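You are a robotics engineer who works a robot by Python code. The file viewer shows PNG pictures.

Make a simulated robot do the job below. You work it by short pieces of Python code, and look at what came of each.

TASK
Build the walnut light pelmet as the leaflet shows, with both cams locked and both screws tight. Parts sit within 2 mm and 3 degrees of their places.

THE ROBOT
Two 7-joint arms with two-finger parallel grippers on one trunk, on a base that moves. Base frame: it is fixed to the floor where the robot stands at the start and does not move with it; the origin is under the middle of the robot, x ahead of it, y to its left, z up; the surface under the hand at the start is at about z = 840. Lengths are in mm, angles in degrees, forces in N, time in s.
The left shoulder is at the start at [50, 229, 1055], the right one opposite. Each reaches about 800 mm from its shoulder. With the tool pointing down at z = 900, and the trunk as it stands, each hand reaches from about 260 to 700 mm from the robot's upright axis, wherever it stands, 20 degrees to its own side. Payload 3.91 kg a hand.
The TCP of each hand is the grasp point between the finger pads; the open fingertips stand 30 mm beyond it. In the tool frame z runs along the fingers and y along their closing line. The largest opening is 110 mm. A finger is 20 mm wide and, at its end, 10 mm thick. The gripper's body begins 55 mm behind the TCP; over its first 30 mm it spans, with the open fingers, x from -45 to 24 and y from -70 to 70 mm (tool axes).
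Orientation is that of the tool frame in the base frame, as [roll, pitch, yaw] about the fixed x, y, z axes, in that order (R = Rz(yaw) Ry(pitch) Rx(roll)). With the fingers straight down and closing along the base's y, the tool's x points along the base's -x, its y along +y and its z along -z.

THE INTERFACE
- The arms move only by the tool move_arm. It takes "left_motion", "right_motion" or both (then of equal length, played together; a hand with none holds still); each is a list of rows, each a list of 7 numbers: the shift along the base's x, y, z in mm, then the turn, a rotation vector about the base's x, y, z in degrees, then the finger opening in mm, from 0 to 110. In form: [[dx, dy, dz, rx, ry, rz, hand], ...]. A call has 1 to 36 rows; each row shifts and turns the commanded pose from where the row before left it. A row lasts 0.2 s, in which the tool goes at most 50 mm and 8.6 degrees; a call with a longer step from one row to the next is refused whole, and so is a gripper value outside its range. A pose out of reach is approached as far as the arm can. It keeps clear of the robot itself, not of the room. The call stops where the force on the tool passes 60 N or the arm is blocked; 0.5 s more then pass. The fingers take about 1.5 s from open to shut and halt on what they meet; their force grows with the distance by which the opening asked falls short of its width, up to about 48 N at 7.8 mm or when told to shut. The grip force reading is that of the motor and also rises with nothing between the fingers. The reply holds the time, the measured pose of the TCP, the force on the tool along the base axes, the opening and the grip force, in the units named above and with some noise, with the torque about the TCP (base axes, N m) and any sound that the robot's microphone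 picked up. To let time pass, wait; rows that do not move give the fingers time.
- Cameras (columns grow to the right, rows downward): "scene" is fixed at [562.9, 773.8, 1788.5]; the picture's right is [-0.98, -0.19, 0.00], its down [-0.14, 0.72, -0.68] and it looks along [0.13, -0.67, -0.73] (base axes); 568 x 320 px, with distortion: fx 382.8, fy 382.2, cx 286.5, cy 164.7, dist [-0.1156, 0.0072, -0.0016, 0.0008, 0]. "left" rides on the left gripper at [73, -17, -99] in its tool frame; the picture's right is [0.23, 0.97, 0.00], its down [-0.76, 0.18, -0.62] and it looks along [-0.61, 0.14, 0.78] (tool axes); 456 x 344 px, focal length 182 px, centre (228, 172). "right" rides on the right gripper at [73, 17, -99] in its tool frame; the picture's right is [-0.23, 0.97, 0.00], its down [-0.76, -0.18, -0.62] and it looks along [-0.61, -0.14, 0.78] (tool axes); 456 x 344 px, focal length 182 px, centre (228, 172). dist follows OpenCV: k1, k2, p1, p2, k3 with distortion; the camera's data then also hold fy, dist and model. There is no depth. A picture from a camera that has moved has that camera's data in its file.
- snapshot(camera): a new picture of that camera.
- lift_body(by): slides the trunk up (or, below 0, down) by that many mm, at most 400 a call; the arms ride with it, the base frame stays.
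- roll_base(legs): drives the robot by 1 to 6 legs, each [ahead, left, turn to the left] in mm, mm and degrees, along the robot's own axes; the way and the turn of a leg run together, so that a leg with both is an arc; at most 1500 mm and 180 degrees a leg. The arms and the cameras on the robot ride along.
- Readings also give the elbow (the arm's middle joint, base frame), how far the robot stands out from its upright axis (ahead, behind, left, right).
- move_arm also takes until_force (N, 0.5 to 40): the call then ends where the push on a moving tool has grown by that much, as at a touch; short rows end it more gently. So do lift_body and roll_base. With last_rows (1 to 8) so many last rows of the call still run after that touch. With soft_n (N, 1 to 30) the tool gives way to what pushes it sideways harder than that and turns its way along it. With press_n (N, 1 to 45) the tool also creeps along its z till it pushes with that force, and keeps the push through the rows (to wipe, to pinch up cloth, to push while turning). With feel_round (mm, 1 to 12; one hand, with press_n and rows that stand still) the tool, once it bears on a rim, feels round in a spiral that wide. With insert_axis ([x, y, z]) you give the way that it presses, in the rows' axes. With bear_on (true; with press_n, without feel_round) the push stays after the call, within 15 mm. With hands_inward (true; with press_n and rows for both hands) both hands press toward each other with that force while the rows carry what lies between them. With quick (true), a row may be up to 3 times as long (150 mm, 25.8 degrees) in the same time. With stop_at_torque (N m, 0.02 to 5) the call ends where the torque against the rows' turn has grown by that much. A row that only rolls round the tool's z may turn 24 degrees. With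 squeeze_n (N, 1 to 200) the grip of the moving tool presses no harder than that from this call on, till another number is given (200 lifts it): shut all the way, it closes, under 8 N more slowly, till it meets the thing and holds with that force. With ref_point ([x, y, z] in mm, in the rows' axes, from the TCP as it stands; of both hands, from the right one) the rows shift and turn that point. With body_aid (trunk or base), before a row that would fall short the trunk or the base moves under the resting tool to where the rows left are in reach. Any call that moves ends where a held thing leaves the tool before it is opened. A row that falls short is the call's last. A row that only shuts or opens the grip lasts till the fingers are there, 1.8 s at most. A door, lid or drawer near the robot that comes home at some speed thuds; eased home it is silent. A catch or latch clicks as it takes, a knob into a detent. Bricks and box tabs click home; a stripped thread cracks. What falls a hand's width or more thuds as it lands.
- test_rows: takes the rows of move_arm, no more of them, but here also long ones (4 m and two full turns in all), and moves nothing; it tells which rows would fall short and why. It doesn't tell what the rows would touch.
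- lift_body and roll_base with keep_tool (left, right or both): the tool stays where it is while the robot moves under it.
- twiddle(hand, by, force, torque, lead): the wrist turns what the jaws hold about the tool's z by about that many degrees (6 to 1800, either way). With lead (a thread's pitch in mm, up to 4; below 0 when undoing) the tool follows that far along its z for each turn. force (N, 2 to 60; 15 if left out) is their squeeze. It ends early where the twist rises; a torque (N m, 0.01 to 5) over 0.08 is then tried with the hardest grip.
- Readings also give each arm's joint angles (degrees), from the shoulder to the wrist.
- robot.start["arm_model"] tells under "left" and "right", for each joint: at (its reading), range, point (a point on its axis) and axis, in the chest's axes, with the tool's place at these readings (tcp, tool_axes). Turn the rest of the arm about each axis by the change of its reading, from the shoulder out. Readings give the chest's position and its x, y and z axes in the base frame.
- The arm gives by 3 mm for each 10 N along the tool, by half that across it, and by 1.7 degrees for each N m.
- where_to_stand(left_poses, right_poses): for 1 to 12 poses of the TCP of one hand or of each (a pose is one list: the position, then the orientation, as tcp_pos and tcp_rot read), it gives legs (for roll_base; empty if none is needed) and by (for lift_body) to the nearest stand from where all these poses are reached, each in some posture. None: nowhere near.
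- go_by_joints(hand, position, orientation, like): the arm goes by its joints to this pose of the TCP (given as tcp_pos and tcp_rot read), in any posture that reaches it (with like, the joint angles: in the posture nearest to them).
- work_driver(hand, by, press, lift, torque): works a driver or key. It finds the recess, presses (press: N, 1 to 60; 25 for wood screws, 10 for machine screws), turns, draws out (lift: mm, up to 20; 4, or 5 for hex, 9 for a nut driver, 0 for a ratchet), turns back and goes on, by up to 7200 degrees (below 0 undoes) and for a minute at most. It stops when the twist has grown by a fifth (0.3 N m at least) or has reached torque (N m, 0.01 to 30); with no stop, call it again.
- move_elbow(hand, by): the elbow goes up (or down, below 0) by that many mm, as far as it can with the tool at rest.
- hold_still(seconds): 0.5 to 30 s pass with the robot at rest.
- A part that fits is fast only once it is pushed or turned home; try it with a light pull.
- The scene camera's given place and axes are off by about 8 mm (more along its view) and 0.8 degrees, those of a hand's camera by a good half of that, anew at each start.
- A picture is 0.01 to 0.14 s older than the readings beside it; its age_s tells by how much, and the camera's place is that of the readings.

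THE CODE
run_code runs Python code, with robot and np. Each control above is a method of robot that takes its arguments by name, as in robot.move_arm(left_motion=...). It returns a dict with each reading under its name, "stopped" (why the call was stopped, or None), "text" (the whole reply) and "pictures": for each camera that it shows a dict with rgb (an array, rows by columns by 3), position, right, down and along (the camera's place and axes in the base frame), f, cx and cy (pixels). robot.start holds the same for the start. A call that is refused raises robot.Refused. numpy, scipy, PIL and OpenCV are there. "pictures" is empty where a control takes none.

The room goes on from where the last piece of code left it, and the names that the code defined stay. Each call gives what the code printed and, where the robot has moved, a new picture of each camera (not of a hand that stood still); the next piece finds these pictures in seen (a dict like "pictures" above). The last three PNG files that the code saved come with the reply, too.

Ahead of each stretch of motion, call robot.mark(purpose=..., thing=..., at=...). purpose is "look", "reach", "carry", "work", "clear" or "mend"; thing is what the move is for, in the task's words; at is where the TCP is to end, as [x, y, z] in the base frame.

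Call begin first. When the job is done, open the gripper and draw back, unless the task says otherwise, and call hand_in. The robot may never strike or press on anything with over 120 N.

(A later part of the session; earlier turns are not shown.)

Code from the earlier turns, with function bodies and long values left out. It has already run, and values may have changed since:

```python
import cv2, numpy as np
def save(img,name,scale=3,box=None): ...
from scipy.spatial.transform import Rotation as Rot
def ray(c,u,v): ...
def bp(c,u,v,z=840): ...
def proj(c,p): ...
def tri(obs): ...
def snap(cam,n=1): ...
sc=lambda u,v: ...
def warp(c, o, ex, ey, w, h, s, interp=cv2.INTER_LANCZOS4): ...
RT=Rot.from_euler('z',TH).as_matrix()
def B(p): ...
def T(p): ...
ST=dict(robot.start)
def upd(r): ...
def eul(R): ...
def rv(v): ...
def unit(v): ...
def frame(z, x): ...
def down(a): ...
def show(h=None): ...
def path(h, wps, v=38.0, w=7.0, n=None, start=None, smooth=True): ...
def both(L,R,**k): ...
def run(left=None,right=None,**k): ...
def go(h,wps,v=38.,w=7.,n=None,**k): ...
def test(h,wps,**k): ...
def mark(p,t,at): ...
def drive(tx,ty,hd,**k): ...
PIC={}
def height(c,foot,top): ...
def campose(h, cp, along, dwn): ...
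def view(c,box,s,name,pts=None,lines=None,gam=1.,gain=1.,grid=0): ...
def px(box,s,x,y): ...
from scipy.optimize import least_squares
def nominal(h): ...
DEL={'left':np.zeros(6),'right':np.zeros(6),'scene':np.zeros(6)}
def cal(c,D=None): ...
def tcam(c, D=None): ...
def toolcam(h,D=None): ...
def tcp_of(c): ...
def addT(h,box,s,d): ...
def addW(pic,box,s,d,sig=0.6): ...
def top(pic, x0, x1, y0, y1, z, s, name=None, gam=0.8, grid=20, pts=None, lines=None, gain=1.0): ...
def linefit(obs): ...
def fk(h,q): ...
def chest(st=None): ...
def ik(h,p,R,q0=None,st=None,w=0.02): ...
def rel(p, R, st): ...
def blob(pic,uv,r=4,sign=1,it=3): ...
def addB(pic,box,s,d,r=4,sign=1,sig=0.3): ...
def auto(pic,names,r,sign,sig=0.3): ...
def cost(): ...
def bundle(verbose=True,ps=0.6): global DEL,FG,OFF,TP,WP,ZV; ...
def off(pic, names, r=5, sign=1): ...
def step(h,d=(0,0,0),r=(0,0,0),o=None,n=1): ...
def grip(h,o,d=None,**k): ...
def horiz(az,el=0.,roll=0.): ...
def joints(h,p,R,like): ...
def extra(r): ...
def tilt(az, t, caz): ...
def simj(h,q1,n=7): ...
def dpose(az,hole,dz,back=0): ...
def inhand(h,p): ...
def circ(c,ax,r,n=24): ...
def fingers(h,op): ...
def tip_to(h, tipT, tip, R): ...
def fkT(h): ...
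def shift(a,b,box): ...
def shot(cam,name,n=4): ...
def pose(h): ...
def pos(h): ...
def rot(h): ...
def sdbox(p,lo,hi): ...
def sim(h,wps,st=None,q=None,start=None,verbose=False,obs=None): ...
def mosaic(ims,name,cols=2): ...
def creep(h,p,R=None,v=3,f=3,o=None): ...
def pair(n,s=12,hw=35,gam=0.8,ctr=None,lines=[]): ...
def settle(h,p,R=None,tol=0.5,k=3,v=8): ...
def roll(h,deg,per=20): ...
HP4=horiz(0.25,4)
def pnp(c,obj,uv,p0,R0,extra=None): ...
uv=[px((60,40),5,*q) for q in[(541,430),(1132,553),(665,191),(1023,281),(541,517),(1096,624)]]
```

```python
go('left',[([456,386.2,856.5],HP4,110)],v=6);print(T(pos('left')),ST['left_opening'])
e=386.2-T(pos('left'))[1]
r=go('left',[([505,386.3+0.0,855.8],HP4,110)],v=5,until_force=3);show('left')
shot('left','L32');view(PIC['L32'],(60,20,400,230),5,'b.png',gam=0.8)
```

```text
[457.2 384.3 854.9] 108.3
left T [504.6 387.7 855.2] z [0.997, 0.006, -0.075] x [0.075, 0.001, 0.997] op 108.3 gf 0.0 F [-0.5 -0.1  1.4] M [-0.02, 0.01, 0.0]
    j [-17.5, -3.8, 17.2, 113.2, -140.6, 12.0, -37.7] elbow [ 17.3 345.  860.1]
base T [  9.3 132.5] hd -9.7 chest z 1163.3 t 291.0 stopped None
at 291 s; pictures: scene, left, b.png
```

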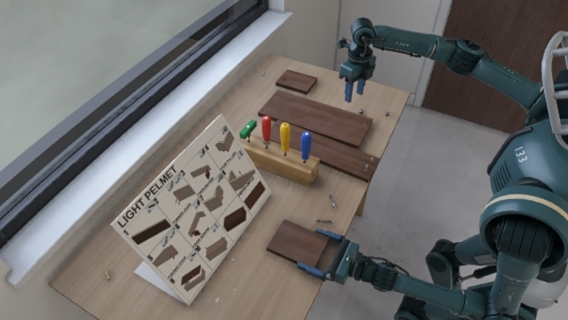

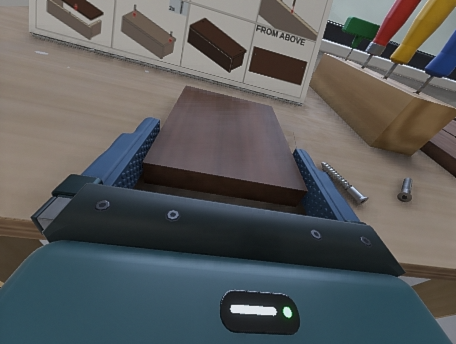

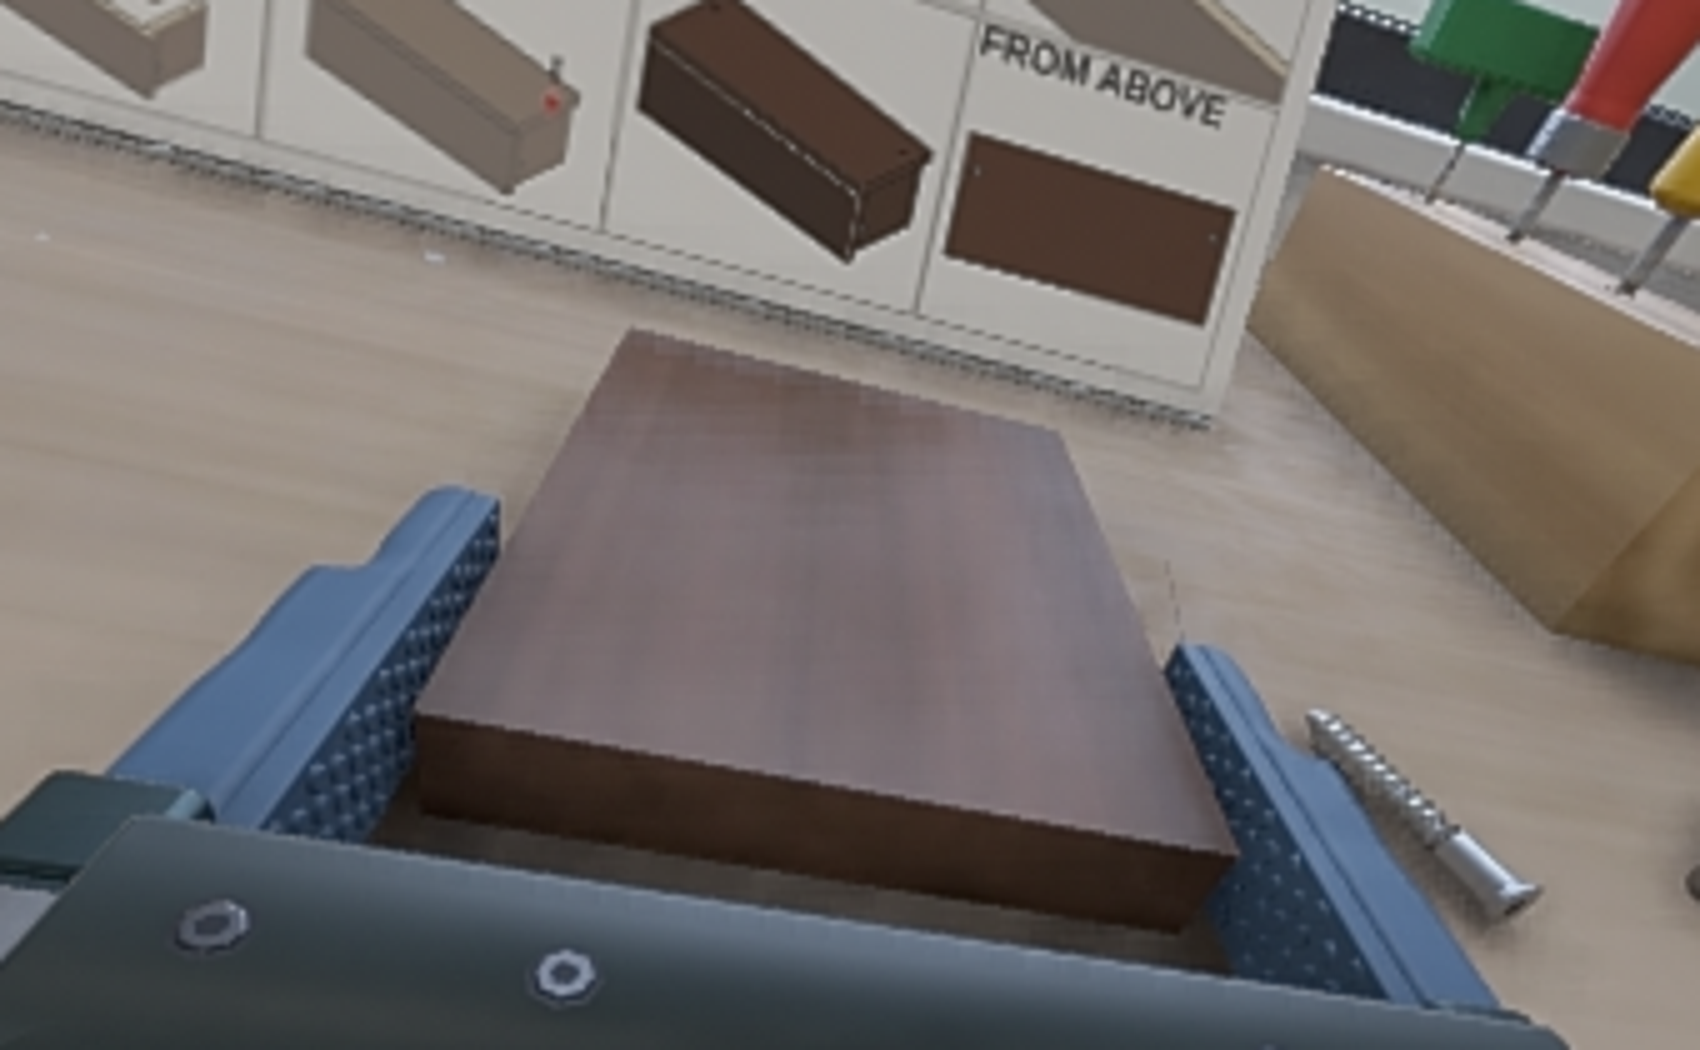

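```python
grip('left',0);show('left')
mark('carry','left end piece',[484,28,990])
go('left',[(T(pos('left'))+[-3,0,50],None,None)],v=15);show('left')
shot('left','L33',6);view(PIC['L33'],(120,70,330,220),8,'b.png',gam=0.8)
```

```text
left T [504.8 387.6 856.7] z [0.997, -0.002, -0.072] x [0.072, 0.003, 0.997] op 106.6 gf 47.6 F [ 1.2 -0.5  0.6] M [0.08, 0.15, 0.0]
    j [-17.7, -3.0, 16.9, 113.1, -139.9, 11.9, -37.6] elbow [ 19.9 349.2 862.3]
base T [  9.4 132.6] hd -9.7 chest z 1163.3 t 292.0 stopped None
STOP stopped in row 1 (left hand): the arm was blocked (arm near the robot's body); the commanded pose is now the measured one
left T [504.7 387.5 856.7] z [0.997, -0.003, -0.072] x [0.072, 0.002, 0.997] op 106.6 gf 48.1 F [1.1 0.4 0. ] M [0.03, -0.1, 0.05]
    j [-17.7, -3.0, 16.9, 113.1, -139.9, 12.0, -37.6] elbow [ 19.9 349.2 862.3]
base T [  9.3 132.5] hd -9.7 chest z 1163.3 t 292.6 stopped stopped in row 1 (left hand): the arm was blocked (arm near the robot's body); the commanded pose is now the measured one
at 293 s; pictures: scene, b.png
```

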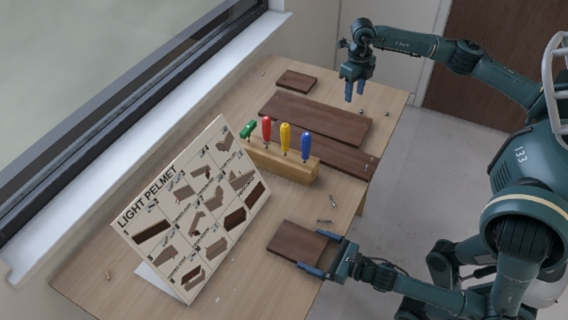

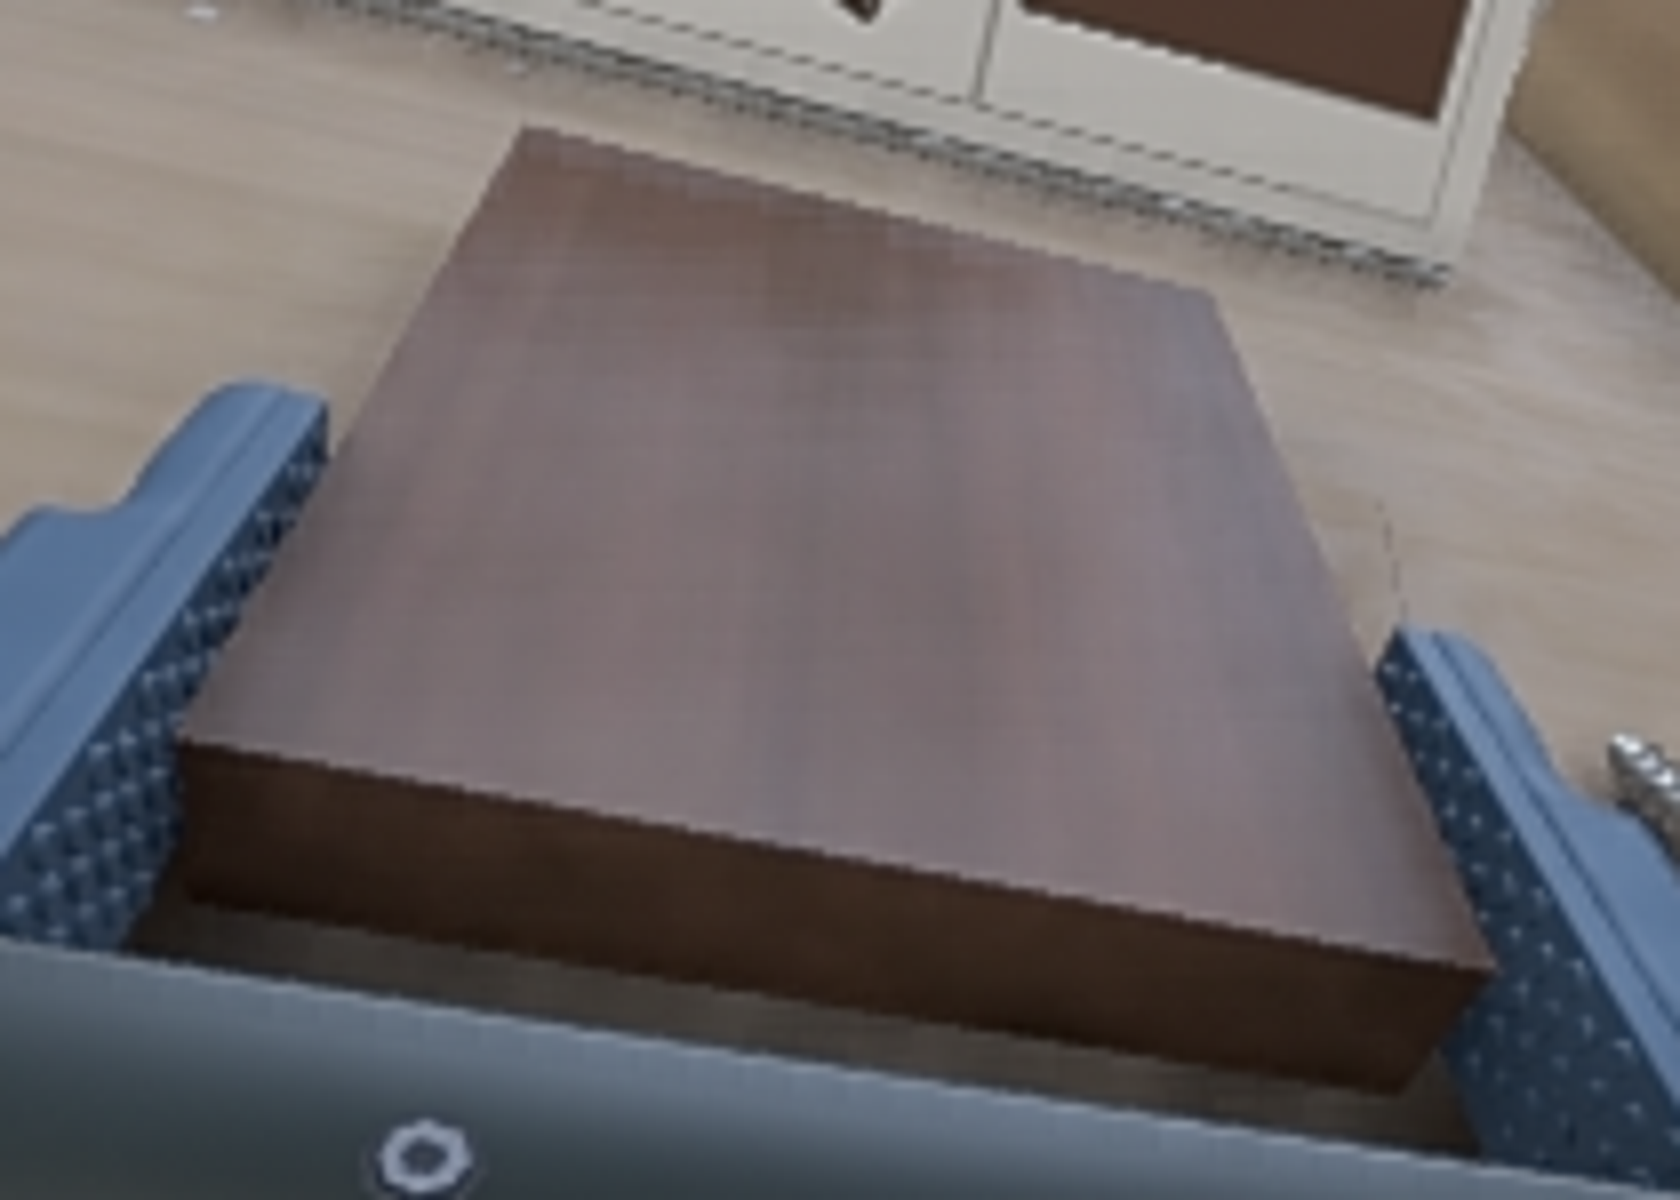

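```python
uv=[px((120,70),8,*q) for q in[(180,737),(1497,971),(523,125),(1213,293),(191,897),(1406,1093)]]
for W,Ln in[(106.5,141.5),(107,141),(107.5,142)]:
    obj=[[0,W/2,0],[0,-W/2,0],[Ln,W/2,0],[Ln,-W/2,0],[0,W/2,-16],[0,-W/2,-16]]
    p,R,e=pnp(toolcam('left'),obj,uv,np.array([2,0,-14.]),np.array([[0,0,1],[0,-1,0],[1,0,0.]]));print(W,Ln,p,np.round(R,3).tolist(),e)
p0=T(pos('left'))
for wp in([(p0+[0,0,50],None,None)],[(p0+[0,25,30],None,None)],[(p0+[20,10,30],None,None)],[(p0+[0,0,40],horiz(0,12),None)],[(p0+[0,10,30],horiz(-10,4),None)],[(p0+[0,0,30],horiz(-15,8),None),([520,330,1010],horiz(-15,45),None)]):
    test('left',wp)
```

```text
106.5 141.5 [  1.3   0.  -13.3] [[0.072, 0.004, 0.997], [0.001, -1.0, 0.004], [0.997, 0.0, -0.072]] 0.62
107 141 [  0.9   0.2 -12.9] [[0.075, 0.004, 0.997], [0.0, -1.0, 0.004], [0.997, -0.0, -0.075]] 0.7
107.5 142 [  0.6   0.2 -12.5] [[0.074, 0.004, 0.997], [0.0, -1.0, 0.004], [0.997, -0.0, -0.074]] 0.74
every row is in reach
every row is in reach
every row is in reach
every row is in reach
every row is in reach
every row is in reach
at 293 s; pictures: scene
```

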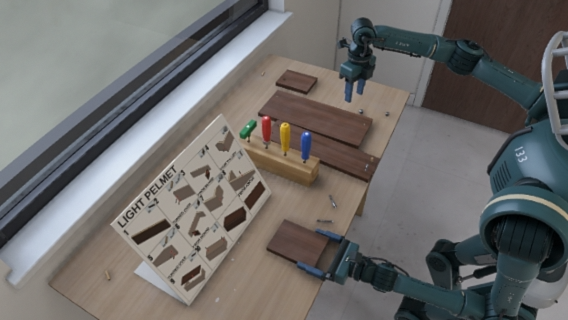

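```python
PO=np.array([1.1,0,-13.1]);PA=unit([0.073,0.0,0.9973]);PN=unit([0.9973,0,-0.073]);PL=141.3
PF=PO+PL*PA-8*PN
shot('right','R33');top('R33',450,640,-60,110,855.6,6,'a.png',grid=10)
def mountR(az):
    a=np.radians(az);n=np.array([np.cos(a),np.sin(a),0]);d=np.array([0,0,-1.])
    return RT@np.array([n,np.cross(d,n),d]).T@np.array([PN,np.cross(PA,PN),PA])
RM=mountR(-3.3);pm=tip_to('left',[483,26.5,920],PF,RM);print(pm)
RV=tilt(95,32,-85)
wl=[(p0+[0,5,35],horiz(-12,6),None),([490,300,1000],horiz(-15,45),None),([485,120,1055],RM,None),(pm,RM,None)]
wr=[([520,-110,1000],tilt(95,15,-60),60),([495,-100,925],RV,60)]
sim('left',wl);sim('right',wr)
L_,R_=both(wl,wr,v=26,w=6);print(robot.test_rows(left_motion=L_,right_motion=R_)['text'],len(L_))
```

```text
[ 488.9   26.2 1048.3]
left end q [  84.3    2.2  -66.1   69.2 -100.2  111.2   71.2] el [ 401.4  291.3 1140.7] err 0 near: {'wrist-table': (34, 0), 'hand-table': (12, 0)}
right end q [ 73.7  39.4 -77.9  77.9 -72.5  77.3 108.8] el [ 228.8 -321.7 1096.5] err 0 near: {}
every row is in reach 23
at 293 s; pictures: scene, a.png
```

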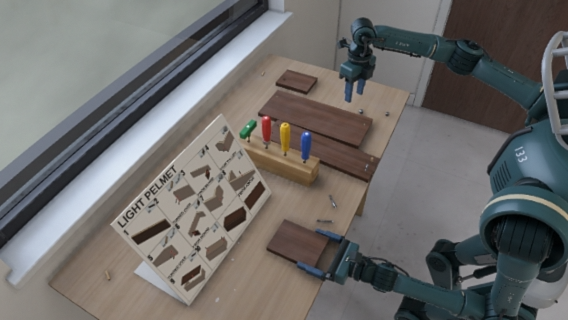

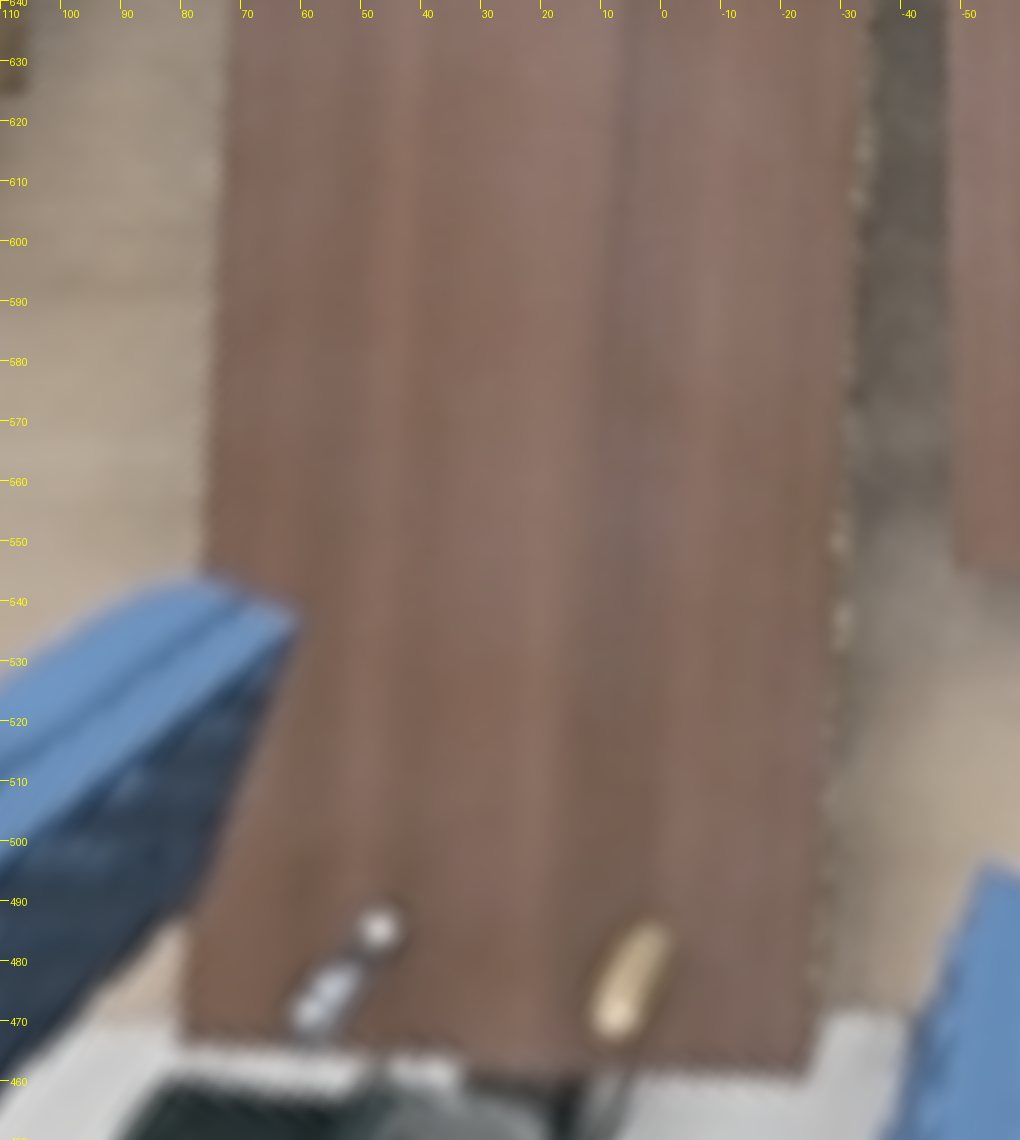

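```python
RM=mountR(-2.9);pm=tip_to('left',[483,26.7,918],PF,RM)
wl=[(p0+[0,5,35],horiz(-12,6),None),([490,300,1000],horiz(-15,45),None),([485,120,1055],RM,None),(pm,RM,None)]
L_,R_=both(wl,wr,v=26,w=6)
r=run(L_,R_);show()
shot('left','L34',6);shot('right','R34',6)
view(PIC['L34'],(120,20,330,170),8,'a.png',gam=0.8);view(PIC['R34'],(140,60,320,220),8,'b.png',gam=0.8)
```

```text
STOP stopped in row 1 (left hand): the arm was blocked (arm near the robot's body); the commanded pose is now the measured one
left T [504.7 387.4 856.7] z [0.997, -0.003, -0.072] x [0.072, 0.003, 0.997] op 106.6 gf 47.4 F [-0.2  0.3  0.7] M [0.07, 0.1, -0.03]
    j [-17.7, -3.0, 16.9, 113.1, -139.9, 11.9, -37.6] elbow [ 19.9 349.2 862.3]
right T [ 586.8  -43.7 1085.6] z [-0.003, 0.0, -1.0] x [0.944, -0.331, -0.003] op 45.7 gf 0.1 F [-0.1 -1.4  0.6] M [0.0, 0.02, 0.01]
    j [99.6, 4.9, -84.5, 41.2, -88.2, 101.5, 46.6] elbow [ 320.5 -162.4 1219. ]
base T [  9.3 132.5] hd -9.7 chest z 1163.3 t 293.1 stopped stopped in row 1 (left hand): the arm was blocked (arm near the robot's body); the commanded pose is now the measured one
at 293 s; pictures: scene, a.png, b.png
```

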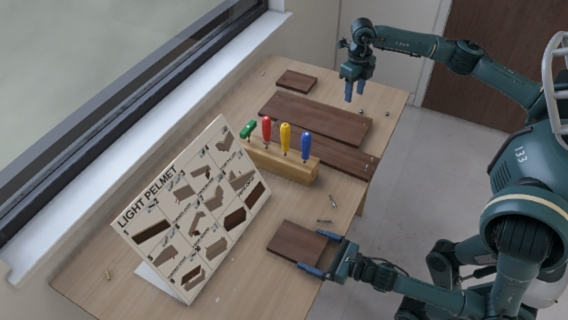

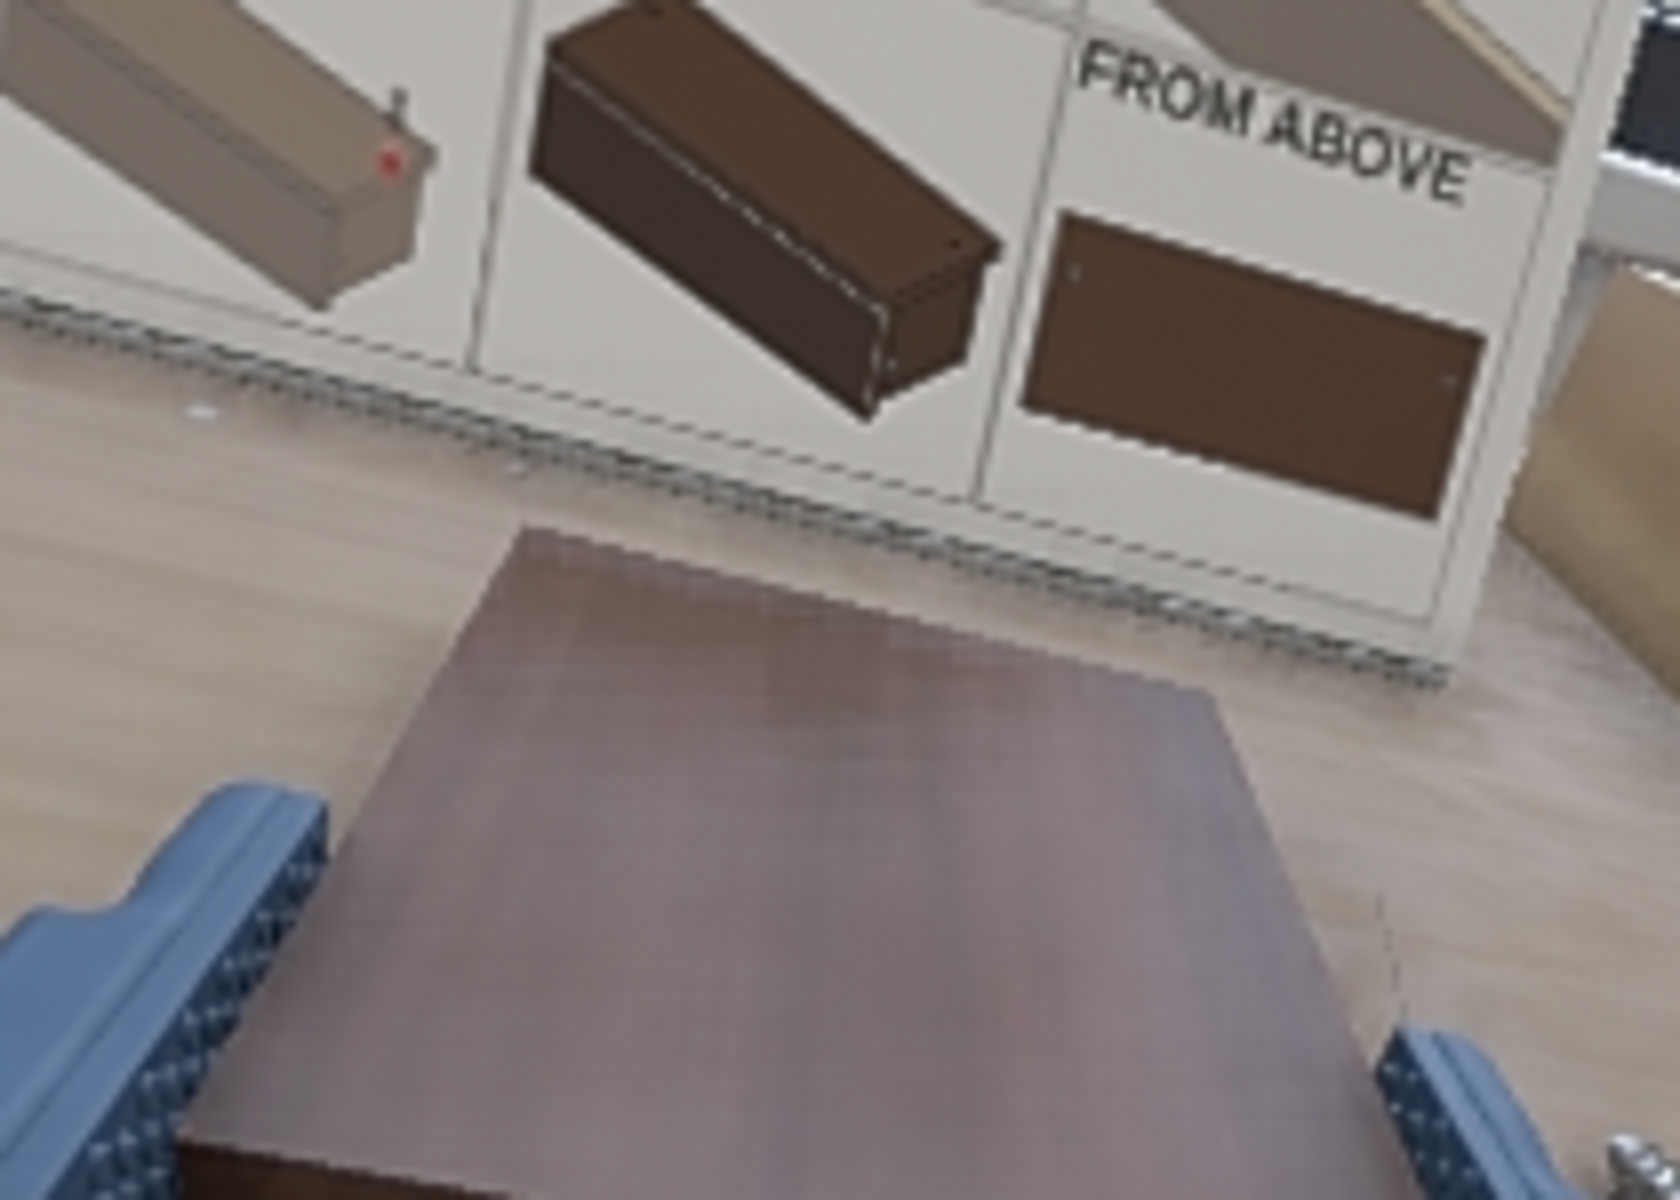

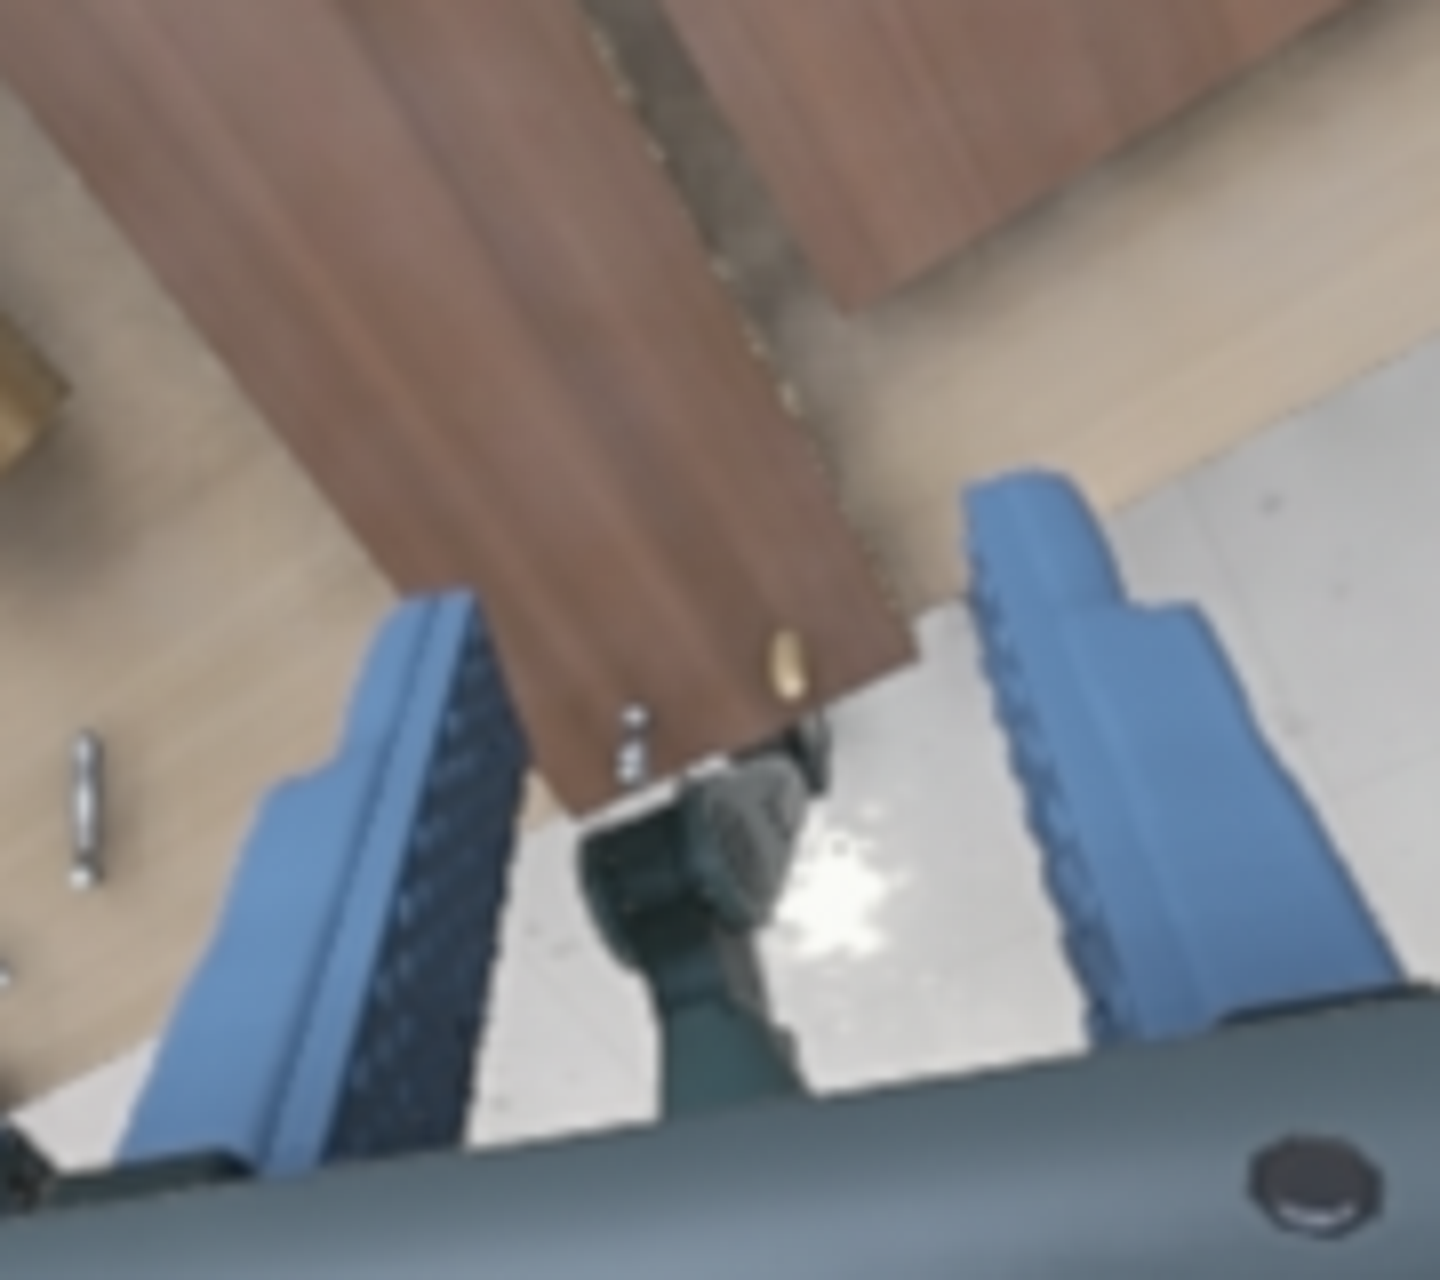

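```python
mark('mend','left end piece',T(pos('left')))
try:
    r=upd(robot.move_elbow(hand='left',by=25));extra(r)
except robot.Refused as ex: print(ex)
show('left')
```

```text
>> left hand out of reach, approached as far as the arm can: row 1
left T [504.7 387.4 856.7] z [0.997, -0.003, -0.072] x [0.072, 0.003, 0.997] op 106.6 gf 47.7 F [ 0.1 -0.9 -0.2] M [0.04, -0.03, -0.05]
    j [-17.7, -3.0, 16.9, 113.1, -139.9, 12.0, -37.6] elbow [ 19.9 349.2 862.3]
base T [  9.3 132.5] hd -9.7 chest z 1163.3 t 293.6 stopped None
at 294 s; pictures: scene
```

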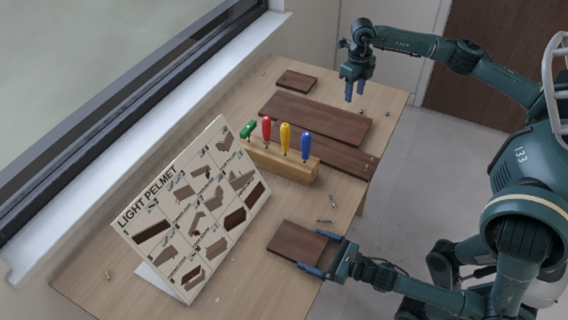

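```python
for d,rr in[((0,0,4),(0,0,0)),((0,0,15),(0,0,0)),((0,10,5),(0,0,0)),((0,25,15),(0,0,0)),((0,5,10),(0,0,-7)),((15,15,15),(0,0,0)),((-10,20,15),(0,0,0))]:
    print(d,rr,robot.test_rows(left_motion=step('left',d,rr))['text'],ik('left',p0+d,RT@rv(rr)@RT.T@rot('left'))[0])
```

```text
(0, 0, 4) (0, 0, 0) every row is in reach [ -18.1   -3.9   17.2  114.4 -140.4   12.8  -37.6]
(0, 0, 15) (0, 0, 0) every row is in reach [ -17.6   -5.3   18.2  116.4 -141.7   15.4  -37.2]
(0, 10, 5) (0, 0, 0) every row is in reach [ -18.4   -2.2   17.9  114.3 -139.2   12.9  -36.9]
(0, 25, 15) (0, 0, 0) every row is in reach [ -18.3   -0.7   19.9  115.6 -138.2   15.   -35.7]
(0, 5, 10) (0, 0, -7) every row is in reach [ -20.8    8.1   14.3  114.4 -131.9   12.   -35.3]
(15, 15, 15) (0, 0, 0) every row is in reach [ -15.    -2.5   19.6  113.8 -140.5   16.1  -36.3]
(-10, 20, 15) (0, 0, 0) every row is in reach [ -20.2   -1.6   19.3  117.2 -138.3   14.4  -36. ]
at 294 s; pictures: scene
```

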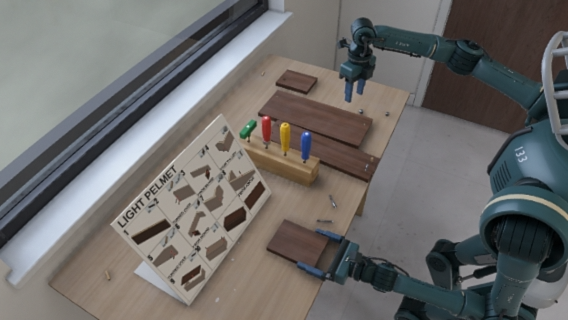

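```python
r=run(left=step('left',(0,18,14),(0,0,-8))+step('left',(0,5,15),(0,0,-6)));show('left');print(r['text'][:400])
```

```text
left T [506.1 410.6 883.6] z [0.966, -0.246, -0.078] x [0.076, -0.016, 0.997] op 106.6 gf 47.1 F [-0.6 -0.1 -1.8] M [-0.0, 0.07, -0.03]
    j [-23.2, 22.9, 14.5, 115.6, -119.6, 12.4, -33.7] elbow [ 24.5 486.2 887.4]
base T [  9.3 132.5] hd -9.7 chest z 1153.4 t 294.4 stopped None
t: 294.4
left_tcp_pos: [600.9, 253.6, 884.2]
left_tcp_rot: [178.2, -85.4, -28.7]
left_ft_force: [-0.6, 0.1, -1.8]
left_wrist_torque: [0.02, 0.07, -0.03]
left_opening: 106.6
left_finger_force: 47.1
left_joint angles: [-23.2, 22.9, 14.5, 115.6, -119.6, 12.4, -33.7]
left_elbow: [160.0, 459.8, 887.4]
right_tcp_pos: [551.1, -206.6, 1086.5]
right_tcp_rot: [179.8, 0.2, -35.6]
right_ft_force: [0.2, 0.5, -
at 294 s; pictures: scene, left
```

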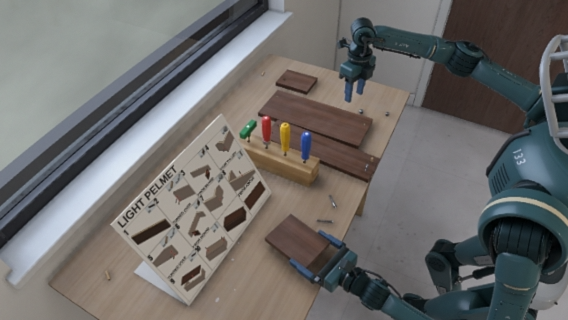

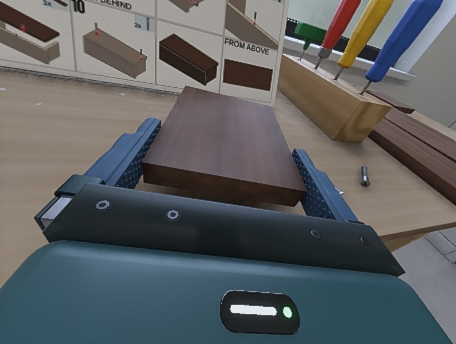

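```python
mark('carry','left end piece',pm)
wl=[([500,320,1000],horiz(-25,45),None),([485,120,1055],RM,None),(pm,RM,None)]
sim('left',wl)
L_,R_=both(wl,wr,v=26,w=6);print(robot.test_rows(left_motion=L_,right_motion=R_)['text'])
r=run(L_,R_);show()
shot('left','L34',6);shot('right','R34',6)
if not r['stopped']:
    view(PIC['L34'],(140,30,320,150),8,'a.png',gam=0.8);view(PIC['R34'],(140,60,320,220),7,'b.png',gam=0.8)
```

```text
left end q [ 85.8   2.3 -66.8  68.9 -98.6 111.1  71.7] el [ 401.9  291.8 1138.7] err 0 near: {'hand-table': (39, 0)}
every row is in reach
left T [ 487.1   27.5 1048.8] z [-0.065, 0.004, -0.998] x [0.996, -0.055, -0.065] op 106.7 gf 47.6 F [-0.1  0.5 -2.1] M [-0.04, 0.02, -0.02]
    j [94.2, 5.3, -80.1, 69.6, -86.0, 102.3, 72.0] elbow [ 402.6  304.9 1178.4]
right T [ 495.8 -100.2  926. ] z [-0.051, 0.528, -0.847] x [0.076, -0.844, -0.531] op 59.6 gf 0.0 F [-0.2 -1.  -0.4] M [0.03, -0.02, 0.01]
    j [74.7, 38.7, -77.5, 76.9, -72.0, 78.6, 108.9] elbow [ 229.2 -320.1 1090.3]
base T [  9.3 132.5] hd -9.7 chest z 1153.7 t 299.2 stopped None
at 299 s; pictures: scene, right, left, a.png, b.png
```

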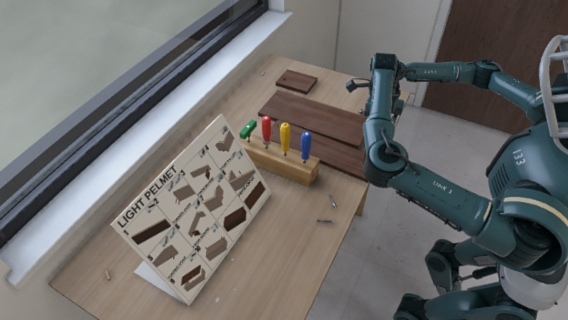

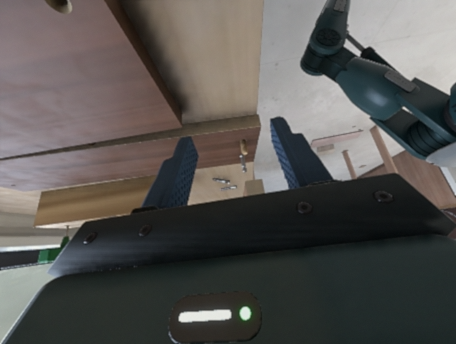

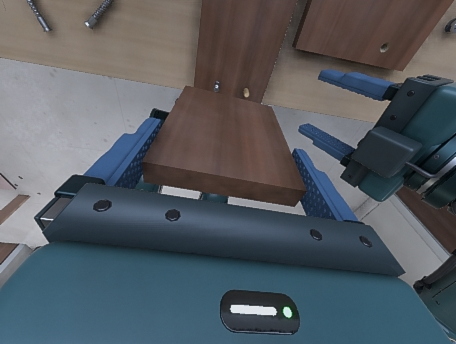

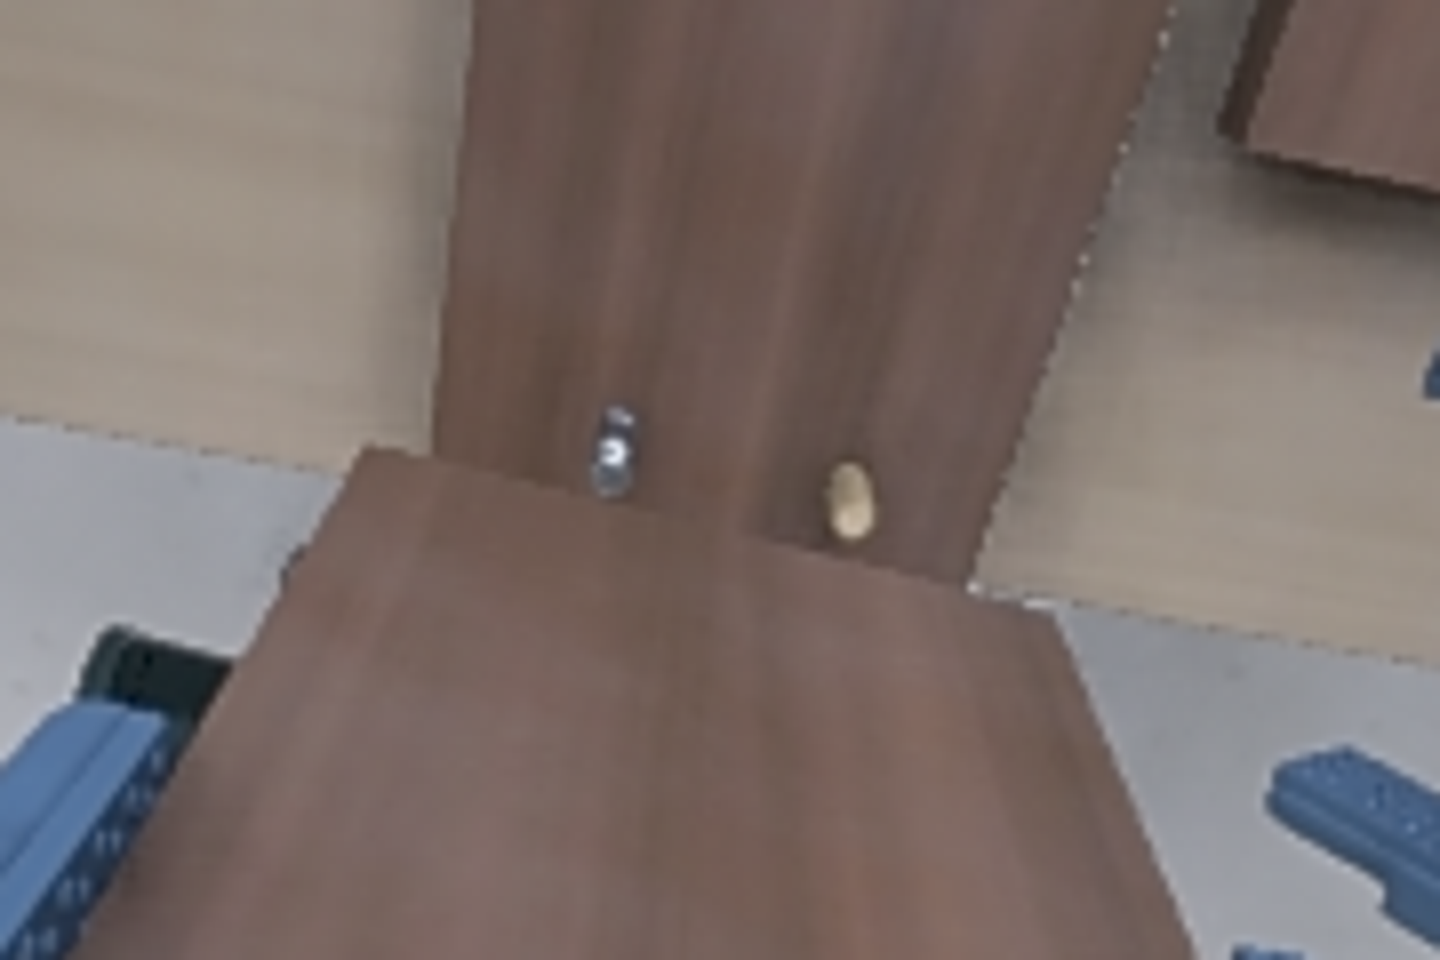

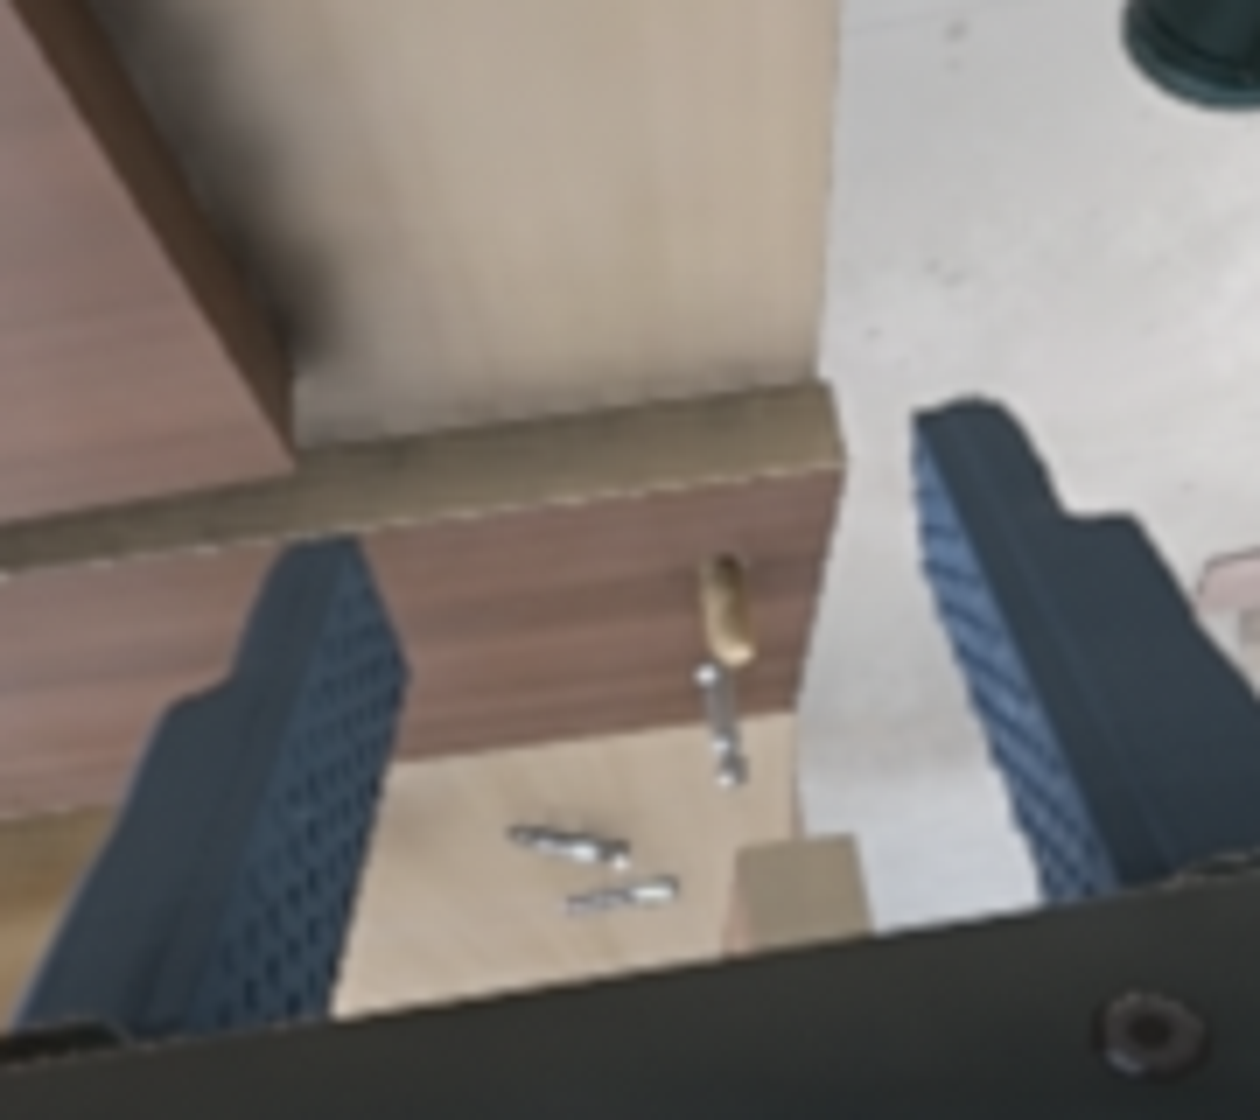

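```python
c=tcam('L34');bx=(140,30)
print('dowel top',bp(c,*px(bx,8,851,519),873.8),'bolt head',bp(c,*px(bx,8,610,478),883),'collar',bp(c,*px(bx,8,619,424),858))
e=[bp(c,*px(bx,8,*q),855.6) for q in[(434,440),(474,5),(972,580),(1170,10)]];print(e)
print('az',np.degrees(np.arctan2(*(e[1]-e[0])[[1,0]])),np.degrees(np.arctan2(*(e[3]-e[2])[[1,0]])))
def piece(h,W=107):
    PY=np.cross(PA,PN);return inhand(h,[PO+PL*PA+sy*W/2*PY-d*PN for sy,d in[(1,0),(-1,0),(-1,16),(1,16),(1,0)]])
pc=piece('left');print(pc[:4],inhand('left',PF))
print([ (proj(c,q)-px(bx,8,*u)).round(2).tolist() for q,u in zip(pc[:2],[(1051,612),(363,443)])])
c=tcam('R34');bx=(140,60)
print('R: dowel',bp(c,*px(bx,7,735,655),873.8),'bolt',bp(c,*px(bx,7,731,775),883),'corner',bp(c,*px(bx,7,844,462),855.6),'piece',bp(c,*px(bx,7,737,848),pc[0][2]),bp(c,*px(bx,7,856,835),pc[0][2]))
print(Rot.from_matrix(RM@rot('left').T).as_rotvec(degrees=True))
```

```text
dowel top [480.9   1.4 873.8] bolt head [483.1  45.2 883. ] collar [484.8  45.1 858. ]
[array([475.3,  78.7, 855.6]), array([541. ,  75.9, 855.6]), array([467.9, -27.8, 855.6]), array([559.6, -32. , 855.6])]
az -2.452972611066636 -2.6190494855232376
[[487.2 -25.9 920.5]
 [493.1  80.9 920.6]
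 [477.1  81.8 920.5]
 [471.2 -25.1 920.4]] [[482.2  27.9 920.5]]
[[0.14, 0.29], [-0.21, 0.4]]
R: dowel [481.2   5.5 873.8] bolt [484.1  45.4 883. ] corner [459.6 -24.3 855.6] piece [487.4 -28.6 920.5] [469.6 -26.3 920.5]
[0.1 0.5 0.3]
at 299 s; pictures: none, as the robot has not moved
```

```python
RM=mountR(-2.8)
pm=tip_to('left',[482.6,25.0,888],PF,RM)
go('left',[(pm,RM,None)],v=10);print(inhand('left',PF),Rot.from_matrix(RM@rot('left').T).as_rotvec(degrees=True))
def jointview(n,h='left'):
    shot('left',f'L{n}',6);shot('right',f'R{n}',6);pc=piece(h)
    a=view(PIC[f'L{n}'],(175,60,295,130),10,'a.png',gam=0.8)
    b=view(PIC[f'R{n}'],(215,110,285,190),12,'b.png',gam=0.8,lines=[proj(tcam(f'R{n}'),pc)])
jointview(35)
```

```text
[[482.   24.5 886.2]] [ 0.1 -0.  -0.1]
at 301 s; pictures: scene, left, a.png, b.png
```

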